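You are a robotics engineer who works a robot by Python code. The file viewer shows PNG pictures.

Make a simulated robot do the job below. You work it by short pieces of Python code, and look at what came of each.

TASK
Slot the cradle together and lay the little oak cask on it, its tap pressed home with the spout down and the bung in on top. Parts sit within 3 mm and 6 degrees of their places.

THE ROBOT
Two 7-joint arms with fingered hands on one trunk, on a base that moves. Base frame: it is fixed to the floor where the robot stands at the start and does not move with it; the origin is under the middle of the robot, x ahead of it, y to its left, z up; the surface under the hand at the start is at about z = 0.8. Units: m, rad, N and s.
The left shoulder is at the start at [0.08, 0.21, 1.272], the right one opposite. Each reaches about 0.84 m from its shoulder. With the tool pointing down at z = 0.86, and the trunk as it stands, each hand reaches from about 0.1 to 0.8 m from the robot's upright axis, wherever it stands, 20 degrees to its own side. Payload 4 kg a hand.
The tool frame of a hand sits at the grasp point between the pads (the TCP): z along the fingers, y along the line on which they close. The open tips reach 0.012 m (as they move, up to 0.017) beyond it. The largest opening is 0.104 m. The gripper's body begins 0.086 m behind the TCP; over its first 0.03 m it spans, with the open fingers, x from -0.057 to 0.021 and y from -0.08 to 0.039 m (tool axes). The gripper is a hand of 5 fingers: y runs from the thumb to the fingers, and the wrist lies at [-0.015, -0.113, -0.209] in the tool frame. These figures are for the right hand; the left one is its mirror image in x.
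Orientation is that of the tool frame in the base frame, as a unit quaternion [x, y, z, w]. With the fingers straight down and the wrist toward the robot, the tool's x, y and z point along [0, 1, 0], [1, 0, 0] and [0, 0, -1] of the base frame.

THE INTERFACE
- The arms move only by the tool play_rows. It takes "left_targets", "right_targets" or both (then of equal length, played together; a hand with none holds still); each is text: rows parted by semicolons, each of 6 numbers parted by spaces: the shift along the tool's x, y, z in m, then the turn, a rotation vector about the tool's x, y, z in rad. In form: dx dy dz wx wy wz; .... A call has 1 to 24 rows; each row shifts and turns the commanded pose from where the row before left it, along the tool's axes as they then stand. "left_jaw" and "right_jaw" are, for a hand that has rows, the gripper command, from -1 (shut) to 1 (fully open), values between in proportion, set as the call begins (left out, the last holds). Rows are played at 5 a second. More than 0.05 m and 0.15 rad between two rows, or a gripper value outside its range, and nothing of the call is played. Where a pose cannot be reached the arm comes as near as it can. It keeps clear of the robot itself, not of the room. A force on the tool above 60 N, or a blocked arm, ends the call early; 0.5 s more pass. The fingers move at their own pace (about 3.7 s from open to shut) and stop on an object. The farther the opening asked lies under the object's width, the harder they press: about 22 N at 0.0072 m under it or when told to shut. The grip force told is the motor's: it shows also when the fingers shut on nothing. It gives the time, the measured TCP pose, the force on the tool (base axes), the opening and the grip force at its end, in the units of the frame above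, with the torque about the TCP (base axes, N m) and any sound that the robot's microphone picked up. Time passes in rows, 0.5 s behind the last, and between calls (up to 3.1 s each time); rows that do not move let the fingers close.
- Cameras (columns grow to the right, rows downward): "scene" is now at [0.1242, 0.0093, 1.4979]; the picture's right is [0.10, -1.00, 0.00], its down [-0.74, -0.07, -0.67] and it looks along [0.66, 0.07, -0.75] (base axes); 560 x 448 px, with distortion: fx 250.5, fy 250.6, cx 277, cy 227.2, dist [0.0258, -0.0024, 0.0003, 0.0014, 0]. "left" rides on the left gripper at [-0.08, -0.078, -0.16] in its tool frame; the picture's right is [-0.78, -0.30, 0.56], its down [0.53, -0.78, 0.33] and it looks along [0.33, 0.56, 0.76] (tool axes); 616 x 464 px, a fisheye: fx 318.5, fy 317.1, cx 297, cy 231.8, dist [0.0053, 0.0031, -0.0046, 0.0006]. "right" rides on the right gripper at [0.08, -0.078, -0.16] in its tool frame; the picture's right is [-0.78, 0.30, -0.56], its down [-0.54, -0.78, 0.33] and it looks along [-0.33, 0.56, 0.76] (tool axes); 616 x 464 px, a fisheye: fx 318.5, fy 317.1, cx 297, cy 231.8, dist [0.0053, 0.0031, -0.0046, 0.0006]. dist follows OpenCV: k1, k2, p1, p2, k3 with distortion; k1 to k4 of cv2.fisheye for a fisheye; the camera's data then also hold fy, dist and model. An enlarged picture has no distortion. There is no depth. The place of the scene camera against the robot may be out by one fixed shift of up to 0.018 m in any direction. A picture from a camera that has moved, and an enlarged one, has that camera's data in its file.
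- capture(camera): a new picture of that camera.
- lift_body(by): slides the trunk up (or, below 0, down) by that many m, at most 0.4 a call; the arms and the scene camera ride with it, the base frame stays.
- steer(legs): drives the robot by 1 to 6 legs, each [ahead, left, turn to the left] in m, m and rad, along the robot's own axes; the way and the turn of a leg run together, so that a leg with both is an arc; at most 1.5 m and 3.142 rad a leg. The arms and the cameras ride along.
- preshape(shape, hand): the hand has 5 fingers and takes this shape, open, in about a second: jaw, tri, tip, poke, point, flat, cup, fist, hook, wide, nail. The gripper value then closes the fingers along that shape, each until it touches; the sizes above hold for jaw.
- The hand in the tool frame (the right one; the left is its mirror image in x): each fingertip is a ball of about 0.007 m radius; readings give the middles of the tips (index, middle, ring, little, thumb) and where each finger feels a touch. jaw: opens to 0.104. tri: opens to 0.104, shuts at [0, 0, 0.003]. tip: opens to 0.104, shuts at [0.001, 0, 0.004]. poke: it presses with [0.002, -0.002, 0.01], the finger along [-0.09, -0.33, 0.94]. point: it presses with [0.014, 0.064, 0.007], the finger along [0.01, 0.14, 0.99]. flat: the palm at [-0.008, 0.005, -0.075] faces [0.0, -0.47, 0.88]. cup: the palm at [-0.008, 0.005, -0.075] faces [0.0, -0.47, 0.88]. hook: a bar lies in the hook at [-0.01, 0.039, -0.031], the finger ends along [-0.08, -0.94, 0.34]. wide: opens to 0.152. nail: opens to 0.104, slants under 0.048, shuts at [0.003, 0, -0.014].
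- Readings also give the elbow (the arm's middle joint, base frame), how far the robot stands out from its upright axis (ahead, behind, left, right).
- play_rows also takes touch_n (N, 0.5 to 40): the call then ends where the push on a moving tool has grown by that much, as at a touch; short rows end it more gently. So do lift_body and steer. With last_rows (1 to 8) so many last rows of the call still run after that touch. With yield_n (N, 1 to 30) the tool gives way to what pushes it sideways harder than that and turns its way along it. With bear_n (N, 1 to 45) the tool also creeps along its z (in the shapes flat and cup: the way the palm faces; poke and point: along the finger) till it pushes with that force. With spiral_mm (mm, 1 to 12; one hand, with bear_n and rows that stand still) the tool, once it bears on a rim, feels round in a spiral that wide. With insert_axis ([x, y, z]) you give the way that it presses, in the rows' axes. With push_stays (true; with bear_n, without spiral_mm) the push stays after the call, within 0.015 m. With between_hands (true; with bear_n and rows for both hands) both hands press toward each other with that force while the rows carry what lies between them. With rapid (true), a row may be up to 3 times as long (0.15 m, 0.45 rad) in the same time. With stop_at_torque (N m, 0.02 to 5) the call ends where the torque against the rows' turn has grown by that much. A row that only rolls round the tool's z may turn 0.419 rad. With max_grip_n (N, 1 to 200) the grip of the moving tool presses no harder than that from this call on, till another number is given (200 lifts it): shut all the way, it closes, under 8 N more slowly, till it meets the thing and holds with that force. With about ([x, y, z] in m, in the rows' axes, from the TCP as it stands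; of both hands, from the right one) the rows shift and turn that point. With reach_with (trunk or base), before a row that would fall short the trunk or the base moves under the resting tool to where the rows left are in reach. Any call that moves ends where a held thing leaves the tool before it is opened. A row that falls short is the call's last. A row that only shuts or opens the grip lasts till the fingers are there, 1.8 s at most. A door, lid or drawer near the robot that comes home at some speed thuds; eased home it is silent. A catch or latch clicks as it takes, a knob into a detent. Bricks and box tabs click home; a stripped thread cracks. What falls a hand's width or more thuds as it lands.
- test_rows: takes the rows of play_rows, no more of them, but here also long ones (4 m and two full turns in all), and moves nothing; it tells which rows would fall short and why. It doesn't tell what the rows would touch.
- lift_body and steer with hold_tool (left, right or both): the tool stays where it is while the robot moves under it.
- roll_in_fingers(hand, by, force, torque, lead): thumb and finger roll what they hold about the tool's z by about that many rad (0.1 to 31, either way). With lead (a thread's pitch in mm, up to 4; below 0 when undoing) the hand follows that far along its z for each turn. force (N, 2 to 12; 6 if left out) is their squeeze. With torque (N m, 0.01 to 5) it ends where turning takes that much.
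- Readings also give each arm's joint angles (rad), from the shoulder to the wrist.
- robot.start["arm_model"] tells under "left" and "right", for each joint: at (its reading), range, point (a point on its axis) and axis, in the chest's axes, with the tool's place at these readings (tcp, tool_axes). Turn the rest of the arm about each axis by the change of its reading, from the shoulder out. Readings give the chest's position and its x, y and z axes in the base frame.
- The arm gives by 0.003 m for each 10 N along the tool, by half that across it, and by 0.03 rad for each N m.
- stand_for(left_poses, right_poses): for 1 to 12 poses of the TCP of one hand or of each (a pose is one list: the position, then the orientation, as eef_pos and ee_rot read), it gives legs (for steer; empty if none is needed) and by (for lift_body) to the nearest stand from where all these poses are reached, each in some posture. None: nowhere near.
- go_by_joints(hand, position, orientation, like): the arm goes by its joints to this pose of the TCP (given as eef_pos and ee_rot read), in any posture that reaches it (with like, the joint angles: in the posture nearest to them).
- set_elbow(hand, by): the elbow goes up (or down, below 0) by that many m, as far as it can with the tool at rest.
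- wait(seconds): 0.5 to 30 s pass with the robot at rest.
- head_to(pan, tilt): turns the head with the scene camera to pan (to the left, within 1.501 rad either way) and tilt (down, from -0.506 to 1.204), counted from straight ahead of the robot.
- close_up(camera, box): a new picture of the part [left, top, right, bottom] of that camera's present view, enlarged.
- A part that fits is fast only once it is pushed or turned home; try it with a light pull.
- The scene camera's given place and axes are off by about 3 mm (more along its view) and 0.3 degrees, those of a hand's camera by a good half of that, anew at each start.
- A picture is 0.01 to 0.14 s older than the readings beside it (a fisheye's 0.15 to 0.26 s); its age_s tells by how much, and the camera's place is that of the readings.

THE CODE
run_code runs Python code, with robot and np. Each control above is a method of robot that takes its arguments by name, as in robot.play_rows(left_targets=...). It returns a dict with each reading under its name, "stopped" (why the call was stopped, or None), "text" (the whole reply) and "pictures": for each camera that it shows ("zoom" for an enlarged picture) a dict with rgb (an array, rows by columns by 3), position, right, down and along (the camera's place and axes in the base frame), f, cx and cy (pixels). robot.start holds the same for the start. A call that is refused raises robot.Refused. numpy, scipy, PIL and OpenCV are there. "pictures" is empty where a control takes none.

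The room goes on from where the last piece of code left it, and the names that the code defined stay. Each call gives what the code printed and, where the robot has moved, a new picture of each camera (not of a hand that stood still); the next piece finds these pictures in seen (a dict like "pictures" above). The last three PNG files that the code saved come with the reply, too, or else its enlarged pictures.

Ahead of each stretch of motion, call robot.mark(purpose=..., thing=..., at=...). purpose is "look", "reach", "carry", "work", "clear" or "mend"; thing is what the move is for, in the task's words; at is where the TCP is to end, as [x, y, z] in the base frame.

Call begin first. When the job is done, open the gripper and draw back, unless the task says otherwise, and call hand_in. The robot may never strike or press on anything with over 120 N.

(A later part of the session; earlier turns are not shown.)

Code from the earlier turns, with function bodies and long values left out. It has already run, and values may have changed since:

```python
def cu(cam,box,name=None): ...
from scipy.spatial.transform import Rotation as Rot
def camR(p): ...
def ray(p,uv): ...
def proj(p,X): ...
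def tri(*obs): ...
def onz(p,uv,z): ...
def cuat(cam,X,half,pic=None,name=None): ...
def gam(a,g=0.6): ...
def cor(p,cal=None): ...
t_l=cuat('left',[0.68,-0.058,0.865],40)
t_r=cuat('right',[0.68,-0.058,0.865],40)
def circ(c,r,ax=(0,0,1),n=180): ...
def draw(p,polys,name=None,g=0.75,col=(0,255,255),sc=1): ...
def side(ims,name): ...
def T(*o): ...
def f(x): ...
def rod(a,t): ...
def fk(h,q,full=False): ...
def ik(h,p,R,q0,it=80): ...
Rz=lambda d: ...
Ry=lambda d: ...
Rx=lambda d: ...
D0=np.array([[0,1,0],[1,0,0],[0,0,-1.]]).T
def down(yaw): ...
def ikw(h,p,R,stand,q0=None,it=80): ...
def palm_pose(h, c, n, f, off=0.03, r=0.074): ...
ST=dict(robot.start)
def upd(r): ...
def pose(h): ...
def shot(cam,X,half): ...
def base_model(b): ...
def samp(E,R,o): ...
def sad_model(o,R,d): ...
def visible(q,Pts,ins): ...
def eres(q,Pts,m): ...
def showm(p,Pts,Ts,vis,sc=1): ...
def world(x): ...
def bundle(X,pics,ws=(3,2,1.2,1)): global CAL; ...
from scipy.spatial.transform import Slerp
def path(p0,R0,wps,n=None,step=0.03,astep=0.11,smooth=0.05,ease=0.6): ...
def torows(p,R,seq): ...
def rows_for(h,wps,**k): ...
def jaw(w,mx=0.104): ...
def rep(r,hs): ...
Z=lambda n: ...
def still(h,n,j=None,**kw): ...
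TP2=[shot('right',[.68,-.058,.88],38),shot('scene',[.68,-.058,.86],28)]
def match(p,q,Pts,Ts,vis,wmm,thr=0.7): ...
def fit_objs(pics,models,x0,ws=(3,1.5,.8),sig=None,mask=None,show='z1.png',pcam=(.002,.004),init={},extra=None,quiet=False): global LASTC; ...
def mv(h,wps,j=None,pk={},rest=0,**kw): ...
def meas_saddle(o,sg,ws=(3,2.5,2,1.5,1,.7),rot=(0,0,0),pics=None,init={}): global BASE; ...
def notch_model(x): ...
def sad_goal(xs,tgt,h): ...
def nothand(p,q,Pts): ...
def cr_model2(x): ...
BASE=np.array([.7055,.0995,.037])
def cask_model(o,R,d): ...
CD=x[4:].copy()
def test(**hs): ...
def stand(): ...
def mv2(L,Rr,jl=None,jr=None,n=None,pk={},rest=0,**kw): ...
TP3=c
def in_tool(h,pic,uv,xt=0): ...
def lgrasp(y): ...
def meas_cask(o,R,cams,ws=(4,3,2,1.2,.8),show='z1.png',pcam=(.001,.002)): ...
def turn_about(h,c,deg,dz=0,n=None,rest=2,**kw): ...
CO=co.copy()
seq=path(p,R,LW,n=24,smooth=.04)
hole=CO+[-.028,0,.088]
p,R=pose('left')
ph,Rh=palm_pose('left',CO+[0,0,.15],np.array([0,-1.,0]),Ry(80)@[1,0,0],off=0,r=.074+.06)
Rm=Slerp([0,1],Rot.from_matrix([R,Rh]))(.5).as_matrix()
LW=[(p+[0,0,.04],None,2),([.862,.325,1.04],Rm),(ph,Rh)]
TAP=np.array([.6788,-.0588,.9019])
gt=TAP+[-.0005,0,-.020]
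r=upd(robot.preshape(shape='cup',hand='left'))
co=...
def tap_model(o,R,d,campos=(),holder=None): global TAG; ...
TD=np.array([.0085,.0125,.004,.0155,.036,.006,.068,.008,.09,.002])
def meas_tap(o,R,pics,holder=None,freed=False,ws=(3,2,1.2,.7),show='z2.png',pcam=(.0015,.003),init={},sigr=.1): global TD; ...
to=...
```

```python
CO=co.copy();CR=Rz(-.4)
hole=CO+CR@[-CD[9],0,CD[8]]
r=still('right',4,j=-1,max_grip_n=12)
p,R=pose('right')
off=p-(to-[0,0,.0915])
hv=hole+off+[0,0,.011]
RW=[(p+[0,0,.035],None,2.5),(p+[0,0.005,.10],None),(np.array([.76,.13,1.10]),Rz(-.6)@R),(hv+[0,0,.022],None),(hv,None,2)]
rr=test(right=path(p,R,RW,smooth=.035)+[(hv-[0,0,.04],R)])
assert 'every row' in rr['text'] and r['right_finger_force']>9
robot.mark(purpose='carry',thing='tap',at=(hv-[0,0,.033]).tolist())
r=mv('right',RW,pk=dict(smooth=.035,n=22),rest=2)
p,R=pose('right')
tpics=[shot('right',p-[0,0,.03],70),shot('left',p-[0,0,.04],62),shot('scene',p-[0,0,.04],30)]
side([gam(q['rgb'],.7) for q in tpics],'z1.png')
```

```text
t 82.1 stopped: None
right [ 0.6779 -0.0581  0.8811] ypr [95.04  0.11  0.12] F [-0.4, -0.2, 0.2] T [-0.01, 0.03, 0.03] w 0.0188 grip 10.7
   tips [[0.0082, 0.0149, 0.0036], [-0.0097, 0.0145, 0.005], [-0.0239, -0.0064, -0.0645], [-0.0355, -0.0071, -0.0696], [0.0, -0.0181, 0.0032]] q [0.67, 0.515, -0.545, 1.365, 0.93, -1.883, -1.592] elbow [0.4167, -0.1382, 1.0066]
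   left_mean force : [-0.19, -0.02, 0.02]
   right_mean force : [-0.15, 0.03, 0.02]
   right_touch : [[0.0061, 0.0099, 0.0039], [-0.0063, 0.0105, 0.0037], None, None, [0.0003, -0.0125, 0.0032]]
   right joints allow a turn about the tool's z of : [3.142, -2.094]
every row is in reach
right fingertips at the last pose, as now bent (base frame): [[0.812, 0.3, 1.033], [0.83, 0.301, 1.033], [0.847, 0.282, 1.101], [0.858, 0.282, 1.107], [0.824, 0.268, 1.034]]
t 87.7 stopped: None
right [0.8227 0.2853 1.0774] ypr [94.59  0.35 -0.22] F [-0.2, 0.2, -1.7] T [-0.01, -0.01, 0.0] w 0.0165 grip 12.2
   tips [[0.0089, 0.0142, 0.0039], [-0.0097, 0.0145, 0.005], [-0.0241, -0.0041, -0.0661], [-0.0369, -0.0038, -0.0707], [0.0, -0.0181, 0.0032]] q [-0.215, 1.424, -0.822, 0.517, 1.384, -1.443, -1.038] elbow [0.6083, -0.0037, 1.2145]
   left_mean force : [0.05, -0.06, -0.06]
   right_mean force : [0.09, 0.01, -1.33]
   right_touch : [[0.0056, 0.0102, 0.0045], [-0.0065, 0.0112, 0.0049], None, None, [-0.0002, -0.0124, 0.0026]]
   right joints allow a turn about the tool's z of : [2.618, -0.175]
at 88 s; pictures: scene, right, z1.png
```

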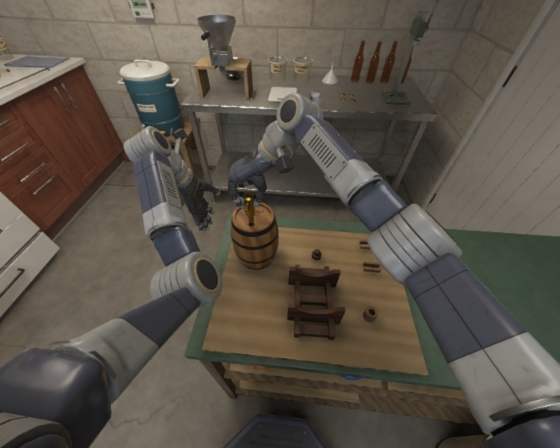

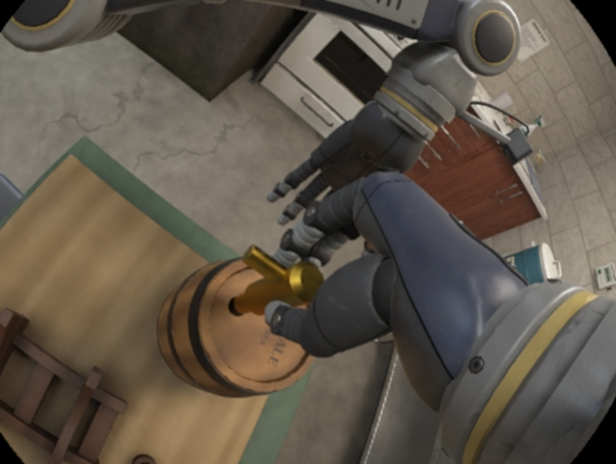

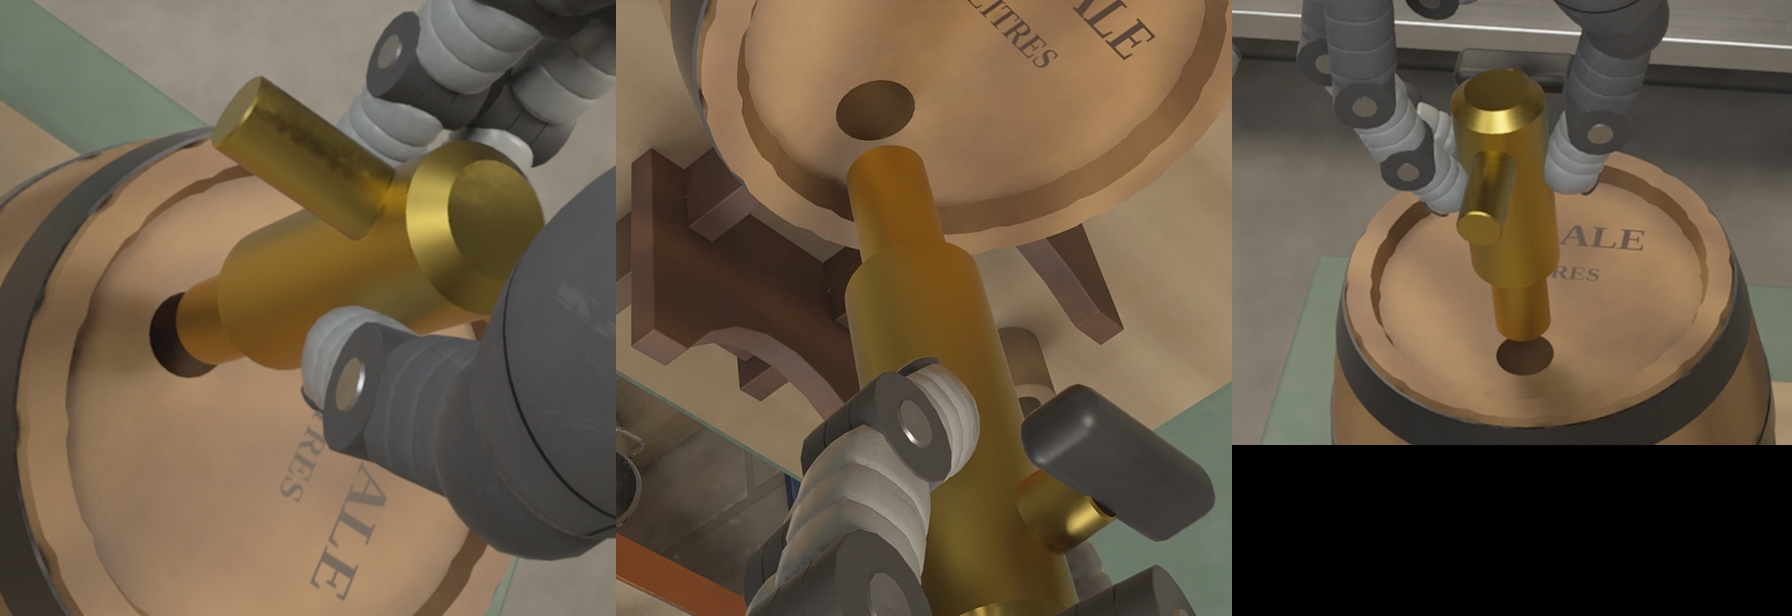

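```python
def meas_tap2(o,R,pics,freed=False,ws=(3,2,1.2,.7),show='z1.png',inserted=False):
    global TD
    cps=[cor(p)['position'] for p in pics]
    for i,p in enumerate(pics):p['i']=i
    cm=cask_model(CO,CR,CD);keep=cm[0][:,2]>CO[2]+.07
    hh=circ(hole,CD[10],n=40);ht=np.diff(hh,axis=0);ht/=np.linalg.norm(ht,axis=1)[:,None]
    cP=np.vstack([cm[0][keep],hh[:-1]]);cT=np.vstack([cm[1][keep],ht])
    def dd(x):
        d=TD.copy()
        if freed:d[[6,7,8]]=x[6:]
        return d
    def mod(x):
        t=tap_model(x[:3],Rot.from_rotvec(x[3:6]).as_matrix()@R,dd(x),cps)
        return np.vstack([t[0],cP]),np.vstack([t[1],cT]),t[2]+cm[2]
    mk=lambda p,q,Pts:np.r_[(TAG==-1)|(TAG==p['i']),np.ones(len(cP),bool)]&nothand(p,q,Pts)
    x=fit_objs(pics,mod,np.r_[o,0,0,0,TD[[6,7,8]] if freed else []],ws=ws,pcam=(.0015,.003),mask=mk,sig=np.r_[.005,.005,.005,[.1]*3,[.004]*3 if freed else []],show=show)
    TD=dd(x);Rn=Rot.from_rotvec(x[3:6]).as_matrix()@R
    print(TD);print('tap top',x[:3],'tip-hole mm',(x[:3]-Rn[:,2]*TD[8]-hole)*1000,'shoulder-hole mm',(x[:3]-Rn[:,2]*TD[6]-hole)*1000,'axis',Rn[:,2],'spout az',np.degrees(np.arctan2(Rn[1,0],Rn[0,0]))%360)
    return x[:3],Rn
t0=T((tpics[0],(490,218)),(tpics[2],(1498-1232,91)));s0=T((tpics[0],(238,112)),(tpics[2],(1480-1232,228)));print(t0,s0)
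d=s0[0]-t0[0]
to,tR=meas_tap2(t0[0],Rz(np.degrees(np.arctan2(d[1],d[0]))),tpics,freed=True,ws=(4,3,2,1.2,.7))
```

```text
(array([0.8216, 0.2835, 1.0998]), array([0.4823, 0.4823])) (array([0.7878, 0.2833, 1.0827]), array([0.6876, 0.6876]))
fit [(155, 0.16), (161, 0.23), (215, 0.22)]
   left shift(world) [ 1.9 -0.5 -0.8] [ 2.8 -1.1  1.7]
   right shift(world) [ 0.1  0.3 -1.2] [ 8.4 -3.5 -1.2]
   scene shift(world) [-0.5  2.2  0.2] [-4.3 -0.5 -0.6]
[0.0085 0.0124 0.0041 0.0161 0.0358 0.006  0.0613 0.0079 0.0896 0.002 ]
tap top [0.8235 0.2853 1.0987] tip-hole mm [-1.4816 -0.8564 13.7532] shoulder-hole mm [-1.2103 -0.4822 42.0483] axis [0.0096 0.0132 0.9999] spout az 181.73238034238454
at 88 s; pictures: z1.png
```

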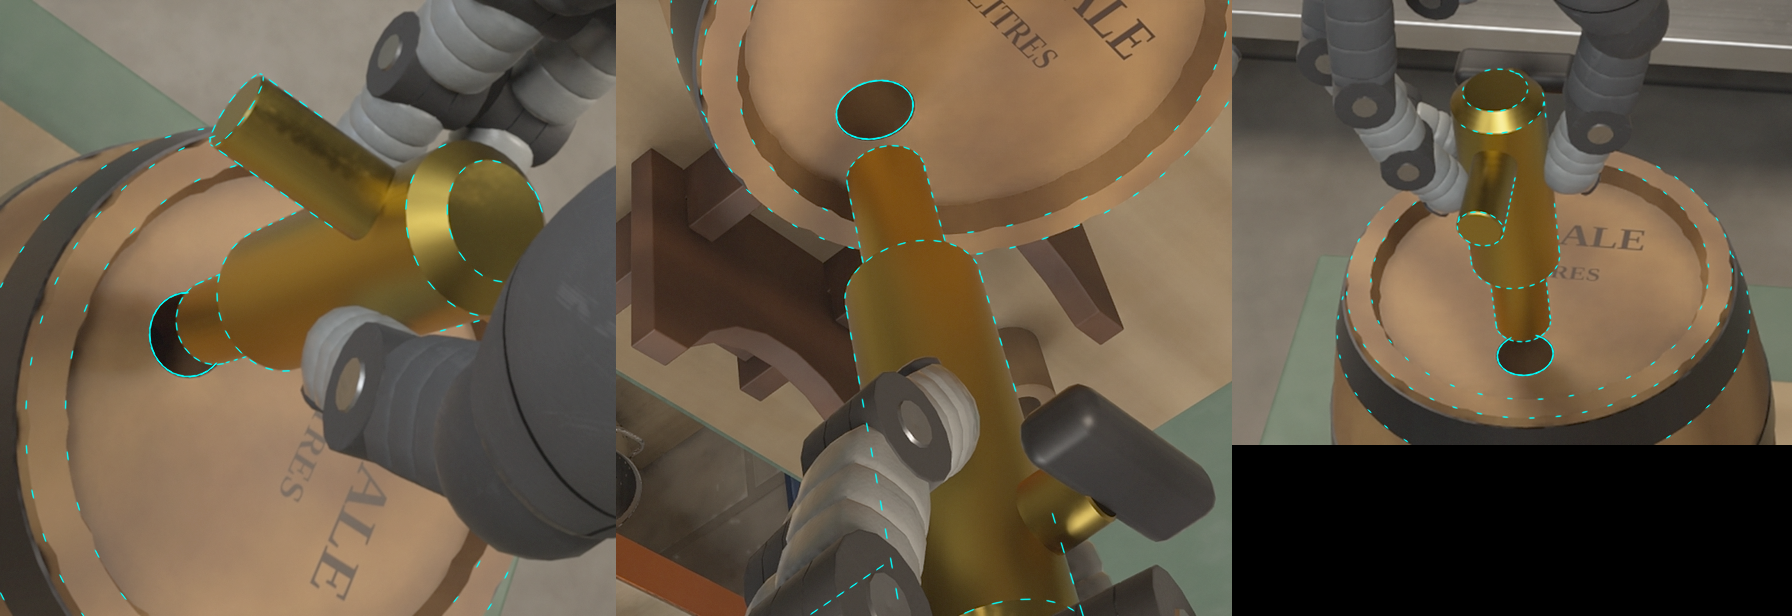

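```python
def tap_goal(h):
    p,R=pose('right');dR=CR@Rz(180)@tR.T
    return hole+[0,0,TD[6]+h]+dR@(p-to),dR@R
pa,Ra=tap_goal(.036);pb,_=tap_goal(.018)
robot.mark(purpose='work',thing='tap',at=tap_goal(0)[0].tolist())
r=mv('right',[(pa,Ra),(pb,None)],pk=dict(n=10,smooth=.02,ease=.3),touch_n=4,rest=2)
if r['stopped']:upd(robot.wait(seconds=.5))
p,R=pose('right')
tpics=[shot('right',p-[0,0,.03],70),shot('left',p-[0,0,.025],66),shot('scene',p-[0,0,.03],30)]
to,tR=meas_tap2(hole+[0,0,TD[6]+.018]+p-pb,CR@Rz(180),tpics,ws=(4,3,2,1.2,.7))
```

```text
t 90.2 stopped: None
right [0.8231 0.2847 1.0528] ypr [92.53 -0.67 -0.82] F [0.8, -0.4, -0.6] T [-0.04, -0.01, 0.02] w 0.0164 grip 12.1
   tips [[0.0089, 0.0142, 0.0039], [-0.0092, 0.0164, 0.0029], [-0.0241, -0.0041, -0.0661], [-0.0369, -0.0038, -0.0707], [0.0001, -0.0175, 0.0032]] q [-0.185, 1.353, -0.822, 0.588, 1.36, -1.384, -1.011] elbow [0.6057, -0.0131, 1.1937]
   left_mean force : [-0.28, 0.05, 0.03]
   right_mean force : [-0.02, 0.65, -1.28]
   right_touch : [[0.0056, 0.0102, 0.0039], [-0.007, 0.0112, 0.004], None, None, [-0.0001, -0.0122, 0.0031]]
   right joints allow a turn about the tool's z of : [2.618, -0.175]
fit [(137, 0.15), (161, 0.21), (197, 0.2)]
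   left shift(world) [ 1.9 -0.  -1. ] [1.4 0.6 3.6]
   right shift(world) [-0.5 -0.6 -2.1] [ 5.  -1.3  0.6]
   scene shift(world) [-1.   1.4 -0.7] [-1.4 -1.5 -2.2]
[0.0085 0.0124 0.0041 0.0161 0.0358 0.006  0.0613 0.0079 0.0896 0.002 ]
tap top [0.8231 0.284  1.0749] tip-hole mm [  0.0907   0.2509 -10.0524] shoulder-hole mm [-0.2518 -0.1291 18.2418] axis [-0.0121 -0.0134  0.9998] spout az 179.57873706663239
at 90 s; pictures: scene, right, z1.png
```

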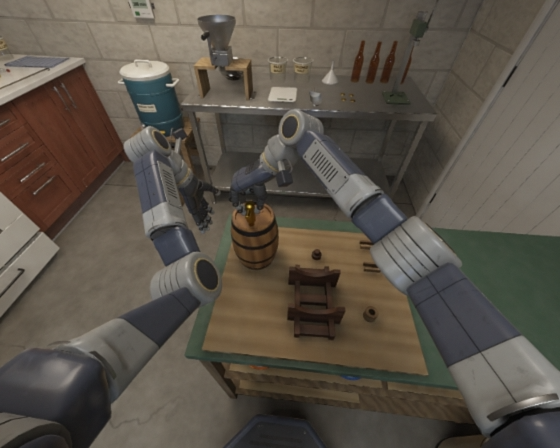

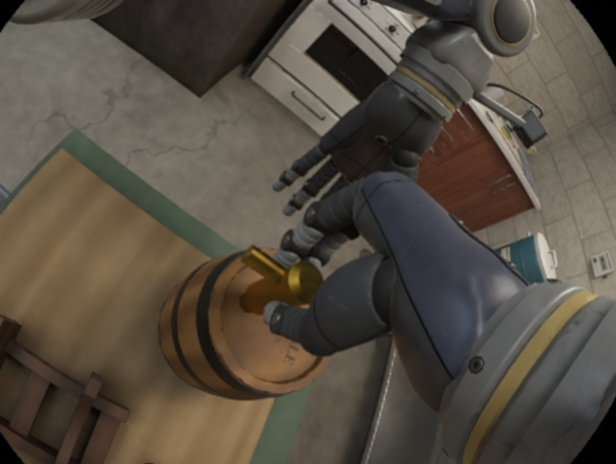

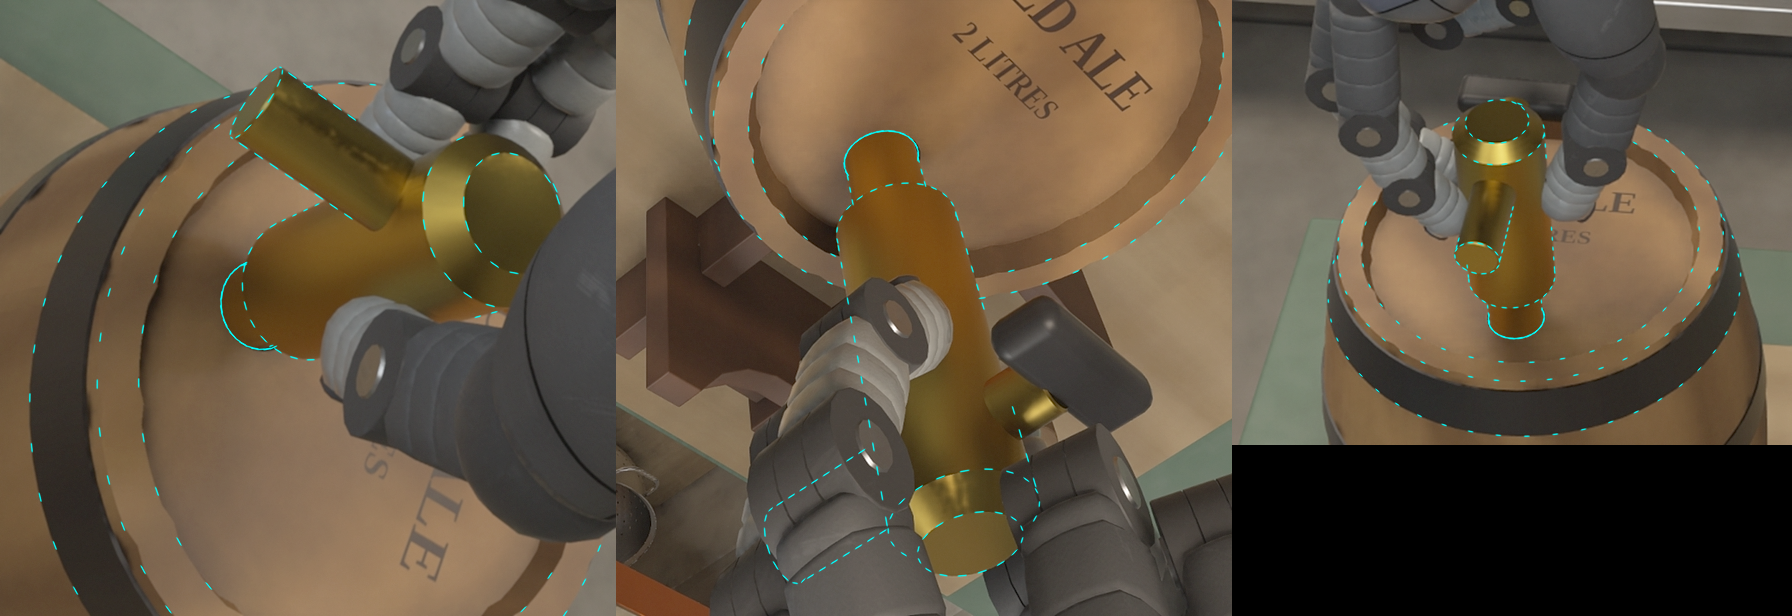

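```python
p,R=pose('right')
r=mv('right',[(p+[.0007,.0007,-.003],None),(p+[.0007,.0007,-.024],None)],pk=dict(n=10,smooth=0,ease=.3),touch_n=10,rest=2,max_grip_n=16)
if r['stopped']:r=upd(robot.wait(seconds=.5));rep(r,['right'])
p2,R=pose('right')
def tap_pics(o):return [shot('right',o-[0,0,.045],70),shot('left',o-[0,0,.04],66),shot('scene',o-[0,0,.04],30)]
to,tR=meas_tap2(to+p2-p,CR@Rz(180),tap_pics(to+p2-p),ws=(4,3,2,1.2,.7))
```

```text
t 92.8 stopped: None
right [0.8235 0.2859 1.0344] ypr [92.53 -0.78 -0.93] F [0.2, -1.5, 8.2] T [-0.06, 0.02, -0.02] w 0.0171 grip 16.1
   tips [[0.0091, 0.0129, 0.0027], [-0.0096, 0.0148, 0.0031], [-0.0241, -0.0041, -0.0661], [-0.0369, -0.0038, -0.0707], [-0.001, -0.0168, 0.0035]] q [-0.195, 1.325, -0.819, 0.564, 1.349, -1.354, -1.042] elbow [0.6007, -0.0077, 1.1874]
   left_mean force : [-0.04, 0.01, -0.19]
   right_mean force : [-0.69, -1.84, 8.08]
   right_touch : [[0.0062, 0.0096, 0.0033], [-0.0075, 0.0109, 0.0027], None, None, [-0.0012, -0.0118, 0.0029]]
   right joints allow a turn about the tool's z of : [2.443, -0.175]
   heard : snap
fit [(104, 0.17), (96, 0.22), (163, 0.16)]
   left shift(world) [ 1.   0.4 -1.2] [1.7 2.9 1.7]
   right shift(world) [-0.4 -0.2 -1. ] [ 0.9 -1.9 -0.4]
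   scene shift(world) [-0.7  0.3 -1.2] [-1.3 -1.9  0.2]
[0.0085 0.0124 0.0041 0.0161 0.0358 0.006  0.0613 0.0079 0.0896 0.002 ]
tap top [0.8243 0.2849 1.0575] tip-hole mm [  0.118   -0.1137 -27.4588] shoulder-hole mm [ 0.1213 -0.0768  0.84  ] axis [0.0001 0.0013 1.    ] spout az 180.56284263365671
at 93 s; pictures: scene, right, z1.png
```

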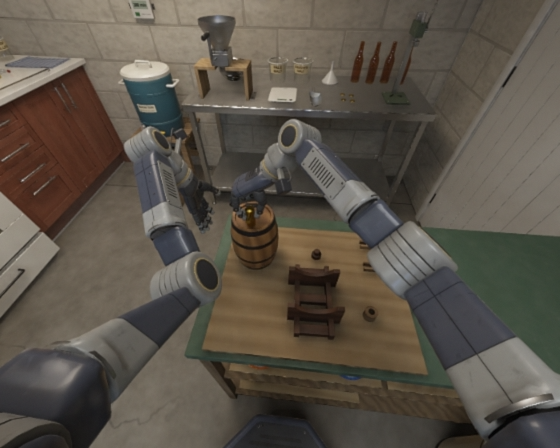

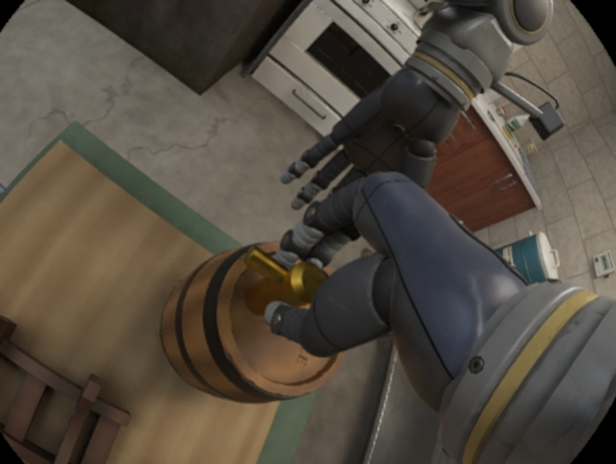

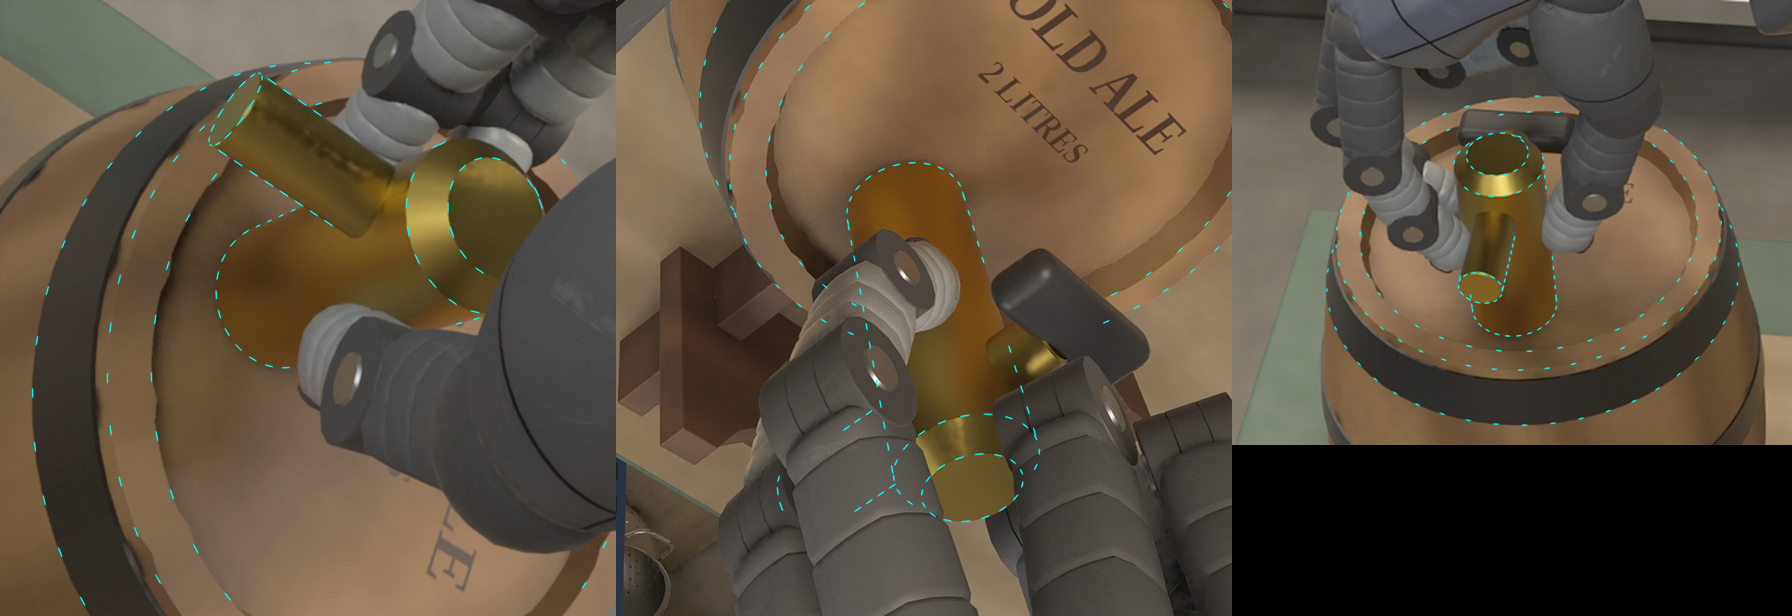

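```python
p,R=pose('right')
r=mv('right',[(p+[0,-.0003,.0085],None)],pk=dict(n=4),rest=3)
to,tR=meas_tap2(to,CR@Rz(180),tap_pics(to),ws=(4,3,2,1.2,.7))
```

```text
t 94.3 stopped: None
right [0.8239 0.2865 1.0354] ypr [92.52 -0.56 -0.81] F [0.3, -1.1, -5.5] T [-0.03, 0.03, 0.03] w 0.0173 grip 16.0
   tips [[0.0088, 0.0143, 0.0029], [-0.0092, 0.0148, 0.0042], [-0.0241, -0.0041, -0.0661], [-0.0369, -0.0038, -0.0707], [0.0003, -0.0174, 0.0035]] q [-0.194, 1.326, -0.817, 0.572, 1.347, -1.36, -1.033] elbow [0.6007, -0.0077, 1.1874]
   left_mean force : [-0.19, 0.19, -0.2]
   right_mean force : [-0.79, -1.12, -4.56]
   right_touch : [[0.006, 0.0099, 0.0029], [-0.0065, 0.0118, 0.0036], None, None, [-0.0004, -0.012, 0.0033]]
   right joints allow a turn about the tool's z of : [2.618, -0.175]
fit [(106, 0.17), (100, 0.22), (162, 0.15)]
   left shift(world) [ 0.4 -0.  -0. ] [-2.3 -0.9  0.1]
   right shift(world) [-0.2  0.1  0.5] [ 2.2 -1.4  0.1]
   scene shift(world) [-0.4 -0.1 -0.9] [-1.  -1.3  0. ]
[0.0085 0.0124 0.0041 0.0161 0.0358 0.006  0.0613 0.0079 0.0896 0.002 ]
tap top [0.8244 0.2851 1.0574] tip-hole mm [ -0.018    0.0839 -27.555 ] shoulder-hole mm [0.084  0.0962 0.7436] axis [0.0036 0.0004 1.    ] spout az 180.38187355298723
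at 94 s; pictures: scene, z1.png
```

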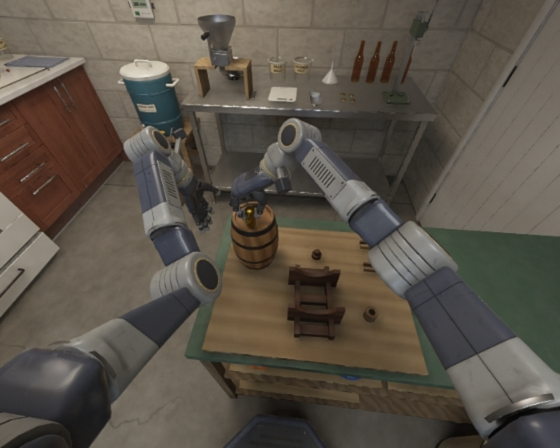

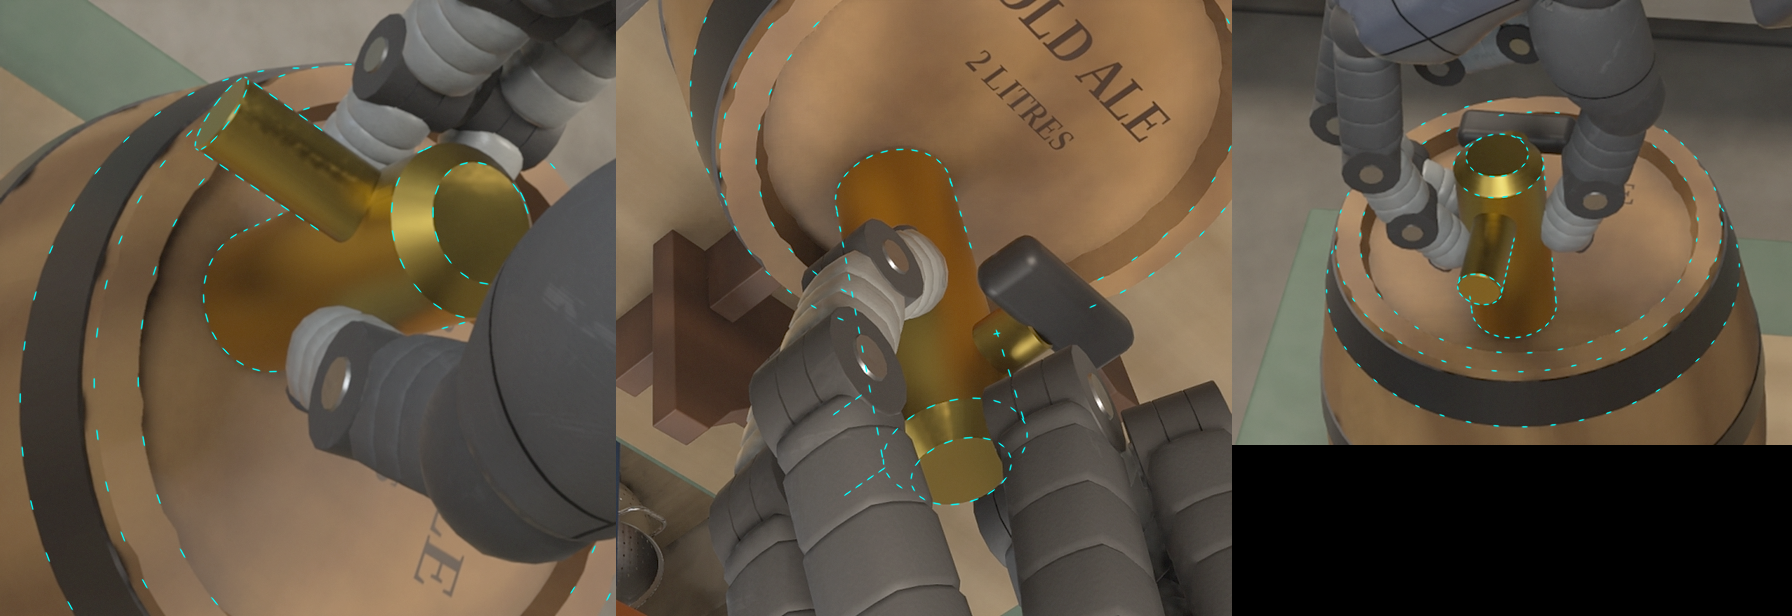

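```python
pl,Rl=pose('left');pc=pl+Rl@[0,.02,-.06]
a=shot('right',pc,85);b=shot('scene',pc,55)
def grid(pic):
    nt=np.array([0,-.471,.882]);ft=np.array([0,.882,.471]);p0=np.array([.008,.005,-.075]);L=[]
    for xx in (-.03,0,.03):L.append(np.array([p0+[xx,0,0]+ft*f_ for f_ in np.linspace(-.06,.12,7)])@Rl.T+pl)
    for f_ in np.linspace(-.06,.12,7):L.append(np.array([p0+[xx,0,0]+ft*f_ for xx in (-.03,0,.03)])@Rl.T+pl)
    return draw(pic,L,g=.5,sc=1.4)
side([grid(a),grid(b)],'z1.png')
```

```text
at 94 s; pictures: z1.png
```

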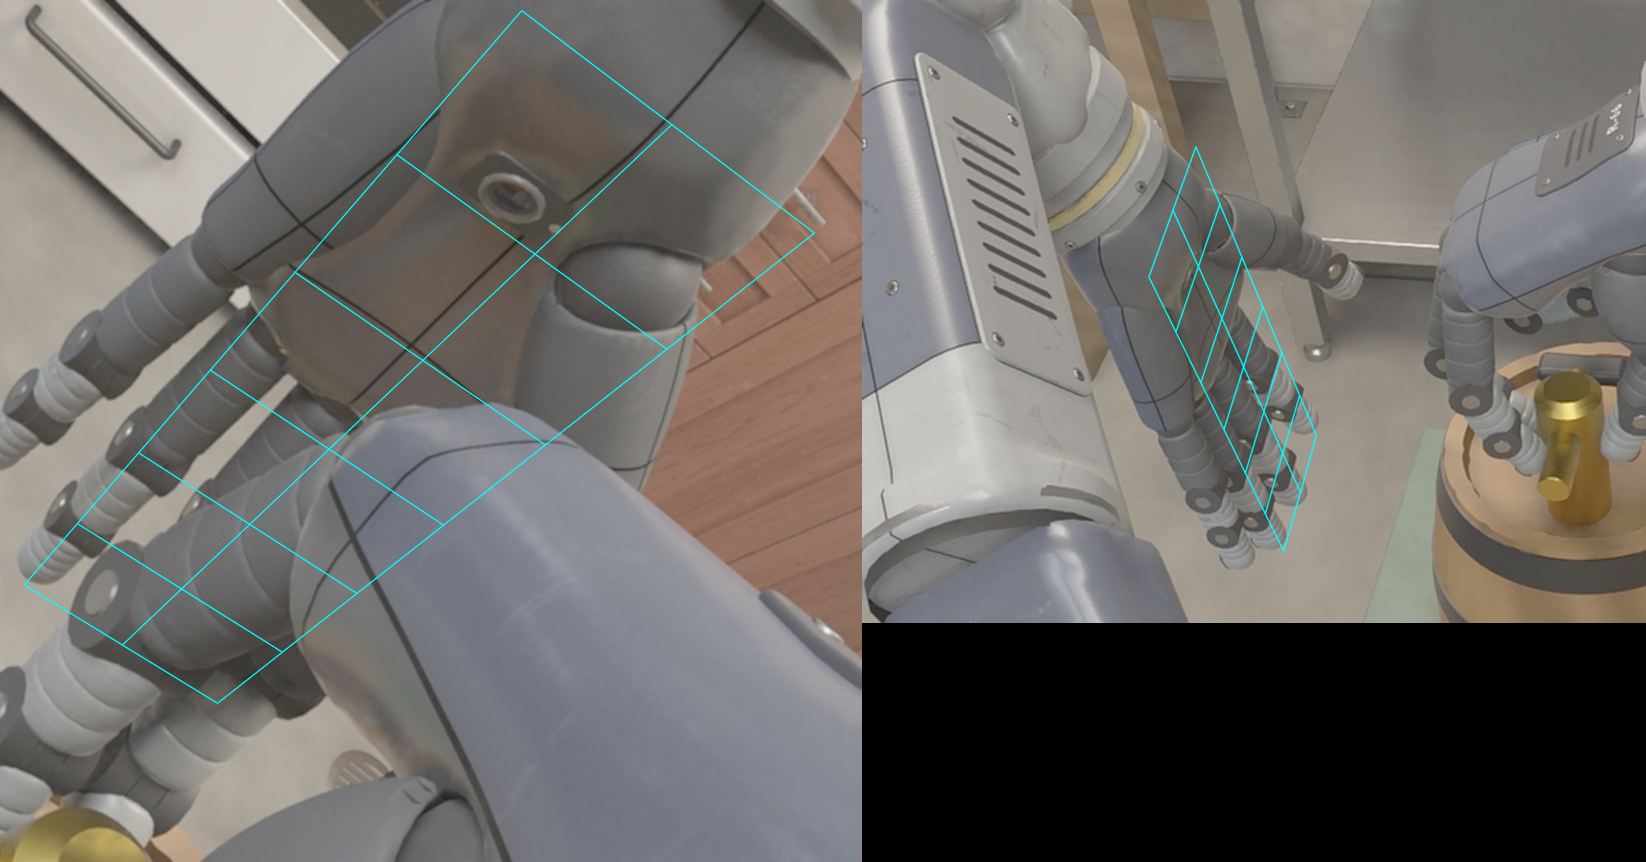

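```python
NT=np.array([0,-.471,.882]);NT/=np.linalg.norm(NT);FT=np.array([0,NT[2],-NT[1]])
def cgrip(h,c,Rc,gap=0,up=0,phi=86,toe=1.5,fo=.052,xo=.015):
    # hand pose on a cask with centre c and frame Rc (z to the tap, x to the bung)
    sg=-1 if h=='left' else 1
    n=np.array([0,sg,0.]);f=Ry(phi)@[1,0,0];t=np.radians(toe)
    f,n=f*np.cos(t)+n*np.sin(t),n*np.cos(t)-f*np.sin(t)
    R=np.array([np.cross(f,n),f,n]).T@np.array([np.cross(FT,NT),FT,NT])
    pt=np.array([-sg*(.008+xo),.005,-.075])+fo*FT
    return np.array(c)+Rc@(np.array([0,-sg*(.069+gap),up])-R@pt),Rc@R
CT=np.array([BASE[0],BASE[1],.811+.056+.0675]);RT=Rz(np.degrees(BASE[2]))@Ry(-90)
def carry_path(c0,R0,n=24):
    return path(c0,R0,[(c0+[0,0,.05],None,1.3),(c0+[-.02,-.015,.10],Ry(-18)@R0),(CT+[.025,.035,.085],RT@Ry(10)),(CT+[0,0,.055],RT),(CT+[0,0,.02],None,1.5)],n=n,smooth=.04)
cp_=carry_path(CO,CR,20)
sq={h:[cgrip(h,CO,CR,.03,.08),cgrip(h,CO,CR,.02),cgrip(h,CO,CR)]+[cgrip(h,c,R) for c,R in cp_[1::2]]+[cgrip(h,CT,RT),cgrip(h,CT,RT,.04)] for h in ('left','right')}
p,R=pose('right');ph_,Rh_=cgrip('right',CO,CR,.04,.075)
rv=Rot.from_matrix(R.T@Rh_).as_rotvec()
if rv[2]<0:rv=rv*(1-2*np.pi/np.linalg.norm(rv))
spin=lambda t:R@Rot.from_rotvec(rv*t).as_matrix()
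RW1=[(p+[0,0,.04],None),(p+[0,-.025,.055],spin(.15)),(p+[.01,-.065,.05],spin(.55))];RW2=[(ph_+[0,0,.02],spin(.85)),(ph_,Rh_)]
print(rv,ph_)
pre=[(w[0],R if w[1] is None else w[1]) for w in RW1+RW2]
test(left=[pose('left')]*len(pre)+sq['left'],right=pre+sq['right'])
for h in sq:
    q=ST[h+'_joint angles']
    for p_,R_ in (pre if h=='right' else [])+sq[h]:
        q,e,mg=ikw(h,p_,R_,stand(),q,30);print(h,q.round(2),round(e,3),round(mg,2),(fk(h,q,True)[2][3]+ST['chest position']).round(2))
CUP=np.array([[.0192,.0978,-.0268],[-.0093,.1098,-.0248],[-.0372,.0999,-.0277],[-.0617,.0763,-.0389],[.0603,.035,-.0321],[.03,0,-.06],[-.008,.005,-.075],[.08,-.078,-.16]])
def clr(X):
    u=X-CO;r=np.hypot(u[:,0],u[:,1]);z=np.clip(u[:,2],-.095,.095)
    d1=np.hypot(np.maximum(0,r-(.073-.015*(z/.095)**2)),u[:,2]-z)
    d2=np.hypot(np.maximum(0,np.hypot(u[:,0]+.032,u[:,1])-.032),np.maximum(0,u[:,2]-.151))
    return min(d1.min(),d2.min())
print([round(clr(CUP@R_.T+p_),3) for p_,R_ in path(RW1[-1][0],RW1[-1][1],RW2+[cgrip('right',CO,CR,.02)],n=16)])
```

```text
[-0.1169  1.6409  2.6925] [0.8733 0.2435 1.0064]
every row is in reach
left fingertips at the last pose, as now bent (base frame): [[0.75, 0.21, 0.982], [0.764, 0.212, 0.953], [0.757, 0.211, 0.924], [0.732, 0.209, 0.896], [0.694, 0.187, 1.012]]
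right fingertips at the last pose, as now bent (base frame): [[0.695, 0.055, 0.967], [0.698, 0.056, 0.949], [0.653, 0.0, 0.93], [0.651, -0.004, 0.918], [0.668, 0.068, 0.956]]
left [-0.09  1.11  0.66  0.81 -0.12 -1.87  1.29] 0.0 0.14 [0.58 0.33 1.13]
left [-0.1   1.02  0.71  0.7  -0.14 -1.68  1.24] 0.0 0.33 [0.57 0.33 1.1 ]
left [-0.15  1.02  0.76  0.72 -0.17 -1.67  1.26] 0.0 0.34 [0.56 0.32 1.1 ]
left [-0.19  1.06  0.82  0.77 -0.24 -1.73  1.25] 0.0 0.28 [0.57 0.31 1.12]
left [-0.31  1.09  0.97  0.99 -0.35 -1.79  1.16] 0.0 0.22 [0.56 0.27 1.12]
left [-0.55  1.1   1.2   1.35 -0.42 -1.76  0.95] 0.0 0.25 [0.54 0.22 1.13]
left [-0.81  1.08  1.39  1.64 -0.34 -1.63  0.78] 0.0 0.38 [0.49 0.17 1.13]
left [-1.08  0.94  1.53  1.85 -0.09 -1.45  0.71] 0.0 0.55 [0.42 0.15 1.1 ]
left [-1.42  0.82  1.75  1.97  0.19 -1.18  0.62] 0.0 0.45 [0.33 0.15 1.07]
left [-1.57  1.08  2.11  1.98  0.53 -1.04 -0.01] 0.0 0.3 [0.3  0.1  1.14]
left [-1.62  1.18  2.36  1.86  0.96 -1.1  -0.58] 0.0 0.2 [0.29 0.09 1.17]
left [-1.66  1.11  2.46  1.69  1.22 -1.14 -0.84] 0.0 0.11 [0.28 0.1  1.15]
left [-1.67  1.04  2.47  1.6   1.28 -1.14 -0.89] 0.0 0.1 [0.28 0.11 1.13]
left [-1.67  0.99  2.47  1.53  1.33 -1.14 -0.92] 0.0 0.09 [0.28 0.11 1.12]
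left [-1.63  0.95  2.51  1.58  1.29 -1.23 -0.82] 0.0 0.05 [0.3  0.12 1.11]
right [-0.19  1.4  -0.85  0.56  1.4  -1.4  -1.  ] 0.0 0.52 [ 0.61 -0.01  1.21]
right [-0.09  1.4  -0.88  0.65  1.42 -1.4  -0.52] 0.0 0.61 [ 0.61 -0.04  1.21]
right [ 0.1   1.32 -0.95  0.84  1.36 -1.39  0.75] 0.0 0.62 [ 0.6  -0.1   1.19]
right [ 0.    1.28 -0.99  0.66  1.3  -1.32  1.61] 0.0 0.62 [ 0.6  -0.07  1.18]
right [ 0.    1.24 -1.01  0.69  1.29 -1.34  2.1 ] 0.0 0.66 [ 0.6  -0.07  1.17]
right [-0.02  1.26 -1.02  0.67  1.3  -1.34  2.11] 0.0 0.64 [ 0.6  -0.06  1.17]
right [-0.11  1.17 -1.01  0.5   1.29 -1.18  1.99] 0.0 0.46 [ 0.59 -0.04  1.15]
right [-0.18  1.19 -0.99  0.42  1.29 -1.17  1.99] 0.0 0.39 [ 0.59 -0.02  1.15]
right [-0.15  1.21 -0.99  0.5   1.27 -1.22  2.04] 0.0 0.46 [ 0.6  -0.03  1.16]
right [-0.04  1.19 -1.01  0.77  1.18 -1.24  2.18] 0.0 0.73 [ 0.6  -0.05  1.15]
right [ 0.09  1.06 -0.98  1.18  0.91 -1.25  2.31] 0.0 0.69 [ 0.57 -0.09  1.12]
right [ 0.18  0.8  -0.89  1.51  0.58 -1.25  2.25] 0.0 0.76 [ 0.52 -0.1   1.05]
right [ 0.29  0.51 -0.86  1.75  0.33 -1.13  2.07] 0.0 0.81 [ 0.45 -0.1   1.  ]
right [ 0.49  0.2  -0.92  1.91  0.22 -0.9   1.77] 0.0 0.66 [ 0.36 -0.09  0.98]
right [ 0.65 -0.16 -0.83  1.97  0.5  -0.65  1.08] 0.0 0.59 [ 0.26 -0.02  0.98]
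right [ 0.44 -0.34 -0.43  1.92  1.28 -0.55  0.17] 0.0 0.65 [ 0.21 -0.01  0.99]
right [ 0.49 -0.4  -0.33  1.78  1.73 -0.7  -0.36] 0.0 0.75 [0.2  0.01 1.  ]
right [ 0.58 -0.4  -0.36  1.69  1.79 -0.77 -0.47] 0.0 0.75 [0.2  0.02 1.  ]
right [ 0.66 -0.4  -0.4   1.62  1.82 -0.82 -0.54] 0.0 0.75 [0.21 0.03 1.  ]
right [ 0.7  -0.36 -0.31  1.61  1.77 -0.94 -0.46] 0.0 0.79 [0.22 0.03 1.  ]
[np.float64(0.065), np.float64(0.063), np.float64(0.063), np.float64(0.061), np.float64(0.061), np.float64(0.062), np.float64(0.058), np.float64(0.054), np.float64(0.05), np.float64(0.046), np.float64(0.043), np.float64(0.04), np.float64(0.035), np.float64(0.029), np.float64(0.025), np.float64(0.021)]
at 94 s; pictures: scene
```

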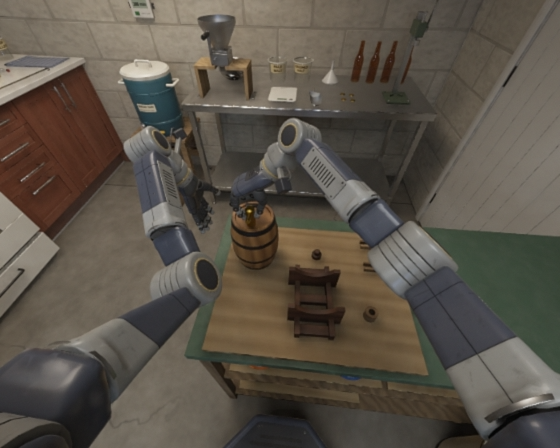

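```python
robot.mark(purpose='clear',thing='tap',at=RW1[-1][0].tolist())
r=mv('right',[(p-[0,0,.002],None)],j=jaw(.056),pk=dict(n=2))
assert r['right_gripper_width']>.048
r=mv('right',[(RW1[0][0],None,2)]+RW1[1:],pk=dict(astep=.115,smooth=.04))
robot.mark(purpose='reach',thing='oak cask',at=cgrip('right',CO,CR)[0].tolist())
r=upd(robot.preshape(shape='cup',hand='right'));rep(r,['right'])
r=mv2([cgrip('left',CO,CR,.035,.05),cgrip('left',CO,CR,.012)],RW2+[cgrip('right',CO,CR,.025,.015),cgrip('right',CO,CR,.012)],pk=dict(astep=.11,smooth=.04),rest=2)
co,cR=meas_cask(CO,CR,[('scene',CO+[0,0,.02],62),('left',CO+[0,0,.07],110),('right',CO+[0,0,.07],110)],ws=(4,3,2,1.2,.8),pcam=(.0015,.003))
```

```text
t 95.2 stopped: None
right [0.8234 0.2871 1.0348] ypr [92.53 -0.67 -0.93] F [0.4, -0.6, 0.6] T [-0.04, 0.0, 0.04] w 0.0288 grip 0.1
   tips [[0.0095, 0.0214, 0.0047], [-0.0087, 0.0219, 0.0039], [-0.0246, -0.0054, -0.0647], [-0.0369, -0.006, -0.0706], [-0.0016, -0.0245, 0.0026]] q [-0.197, 1.328, -0.815, 0.565, 1.347, -1.358, -1.038] elbow [0.6007, -0.0077, 1.1874]
   right joints allow a turn about the tool's z of : [2.618, -0.175]
Traceback (most recent call last):
  File "code61", line 4, in <module>
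    assert r['right_gripper_width']>.048
           ^^^^^^^^^^^^^^^^^^^^^^^^^^^^^
AssertionError
at 95 s; pictures: scene, right
```

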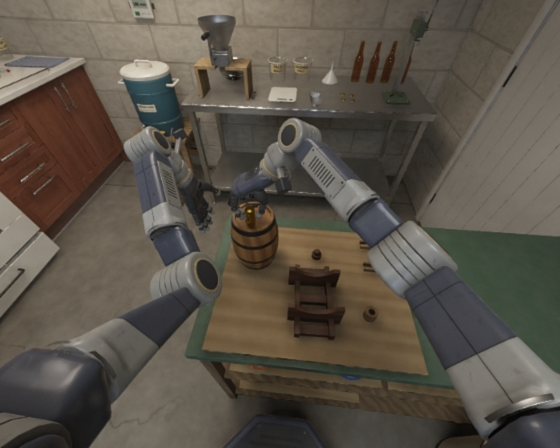

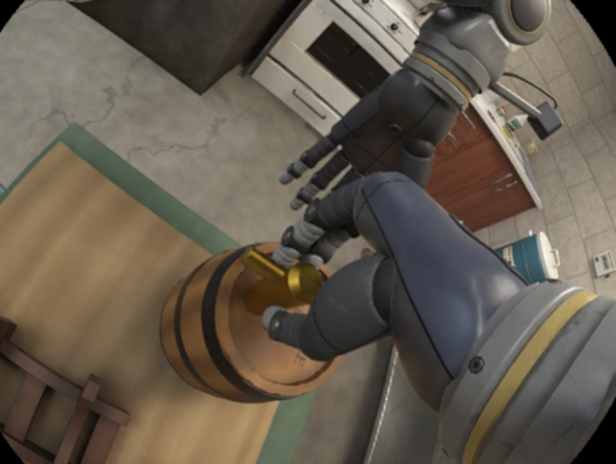

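```python
r=upd(robot.wait(seconds=.5));print(r['right_gripper_width'])
assert r['right_gripper_width']>.042
r=mv('right',[(RW1[0][0],None,2)]+RW1[1:],pk=dict(astep=.115,smooth=.04))
robot.mark(purpose='reach',thing='oak cask',at=cgrip('right',CO,CR)[0].tolist())
r=upd(robot.preshape(shape='cup',hand='right'));rep(r,['right'])
r=mv2([cgrip('left',CO,CR,.035,.05),cgrip('left',CO,CR,.012)],RW2+[cgrip('right',CO,CR,.025,.015),cgrip('right',CO,CR,.012)],pk=dict(astep=.11,smooth=.04),rest=2)
co,cR=meas_cask(CO,CR,[('scene',CO+[0,0,.02],62),('left',CO+[0,0,.07],110),('right',CO+[0,0,.07],110)],ws=(4,3,2,1.2,.8),pcam=(.0015,.003))
```

```text
0.0554
t 100.9 stopped: None
right [0.8357 0.2224 1.0861] ypr [12.71 27.9  39.03] F [0.8, 0.1, -0.1] T [0.0, -0.03, 0.01] w 0.0554 grip 0.0
   tips [[0.009, 0.0347, 0.0039], [-0.008, 0.0356, 0.0043], [-0.0256, -0.0066, -0.0568], [-0.0367, -0.0092, -0.0616], [0.0001, -0.0356, 0.0027]] q [0.065, 1.285, -0.822, 0.836, 1.243, -1.443, 0.731] elbow [0.5992, -0.0828, 1.1759]
   right joints allow a turn about the tool's z of : [0.873, -1.222]
t 101.8 stopped: None
right [0.8359 0.2225 1.0859] ypr [12.71 27.9  39.03] F [0.5, -0.2, -0.7] T [-0.01, -0.03, 0.02] w 0.0483 grip 0.1
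   tips [[0.0196, 0.096, -0.0252], [-0.0092, 0.104, -0.0174], [-0.0371, 0.0927, -0.02], [-0.0613, 0.07, -0.0316], [0.056, 0.0378, -0.0335]] q [0.065, 1.285, -0.822, 0.836, 1.243, -1.442, 0.731] elbow [0.5992, -0.0828, 1.1759]
t 106.5 stopped: None
left [0.8738 0.2958 0.9322] ypr [81.34 63.35 -8.99] F [-0.1, 0.3, 0.1] T [-0.02, -0.01, 0.01] w 0.0591 grip 0.0
   tips [[-0.0203, 0.0982, -0.0271], [0.0093, 0.1098, -0.0248], [0.0384, 0.1012, -0.028], [0.0635, 0.077, -0.0384], [-0.0544, 0.0409, -0.0338]] q [-0.093, 1.002, 0.616, 0.712, -0.042, -1.677, 1.285] elbow [0.5616, 0.336, 1.0964]
right [0.8744 0.2707 0.9321] ypr [-82.59  63.5    8.9 ] F [-0.3, -0.3, 0.0] T [0.0, 0.05, 0.01] w 0.0591 grip 0.1
   tips [[0.0193, 0.0966, -0.0245], [-0.0089, 0.11, -0.0237], [-0.0387, 0.1001, -0.0271], [-0.0651, 0.076, -0.04], [0.0543, 0.04, -0.0347]] q [-0.166, 1.131, -0.761, 0.485, 1.075, -1.225, 1.972] elbow [0.5814, -0.0186, 1.1319]
   left_mean force : [0.11, -0.01, -0.08]
   right_mean force : [0.17, 0.05, 0.07]
   left joints allow a turn about the tool's z of : [2.269, -0.349]
   right joints allow a turn about the tool's z of : [0.175, -1.396]
fit [(250, 0.33), (114, 0.2), (113, 0.15)]
   left shift(world) [ 1.2  0.4 -0.3] [ 1.1 -0.4  0.5]
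   right shift(world) [-0.8  0.  -0.1] [-1.6  0.6  0.5]
   scene shift(world) [-0.4 -0.4  0.4] [ 0.  -0.3 -0.9]
cask [0.8525 0.2848 0.9073] axis [ 0.0008 -0.0002  1.    ] bung dir [ 0.9915  0.1302 -0.0007] 7.481583754023132
at 107 s; pictures: scene, right, left, z1.png
```

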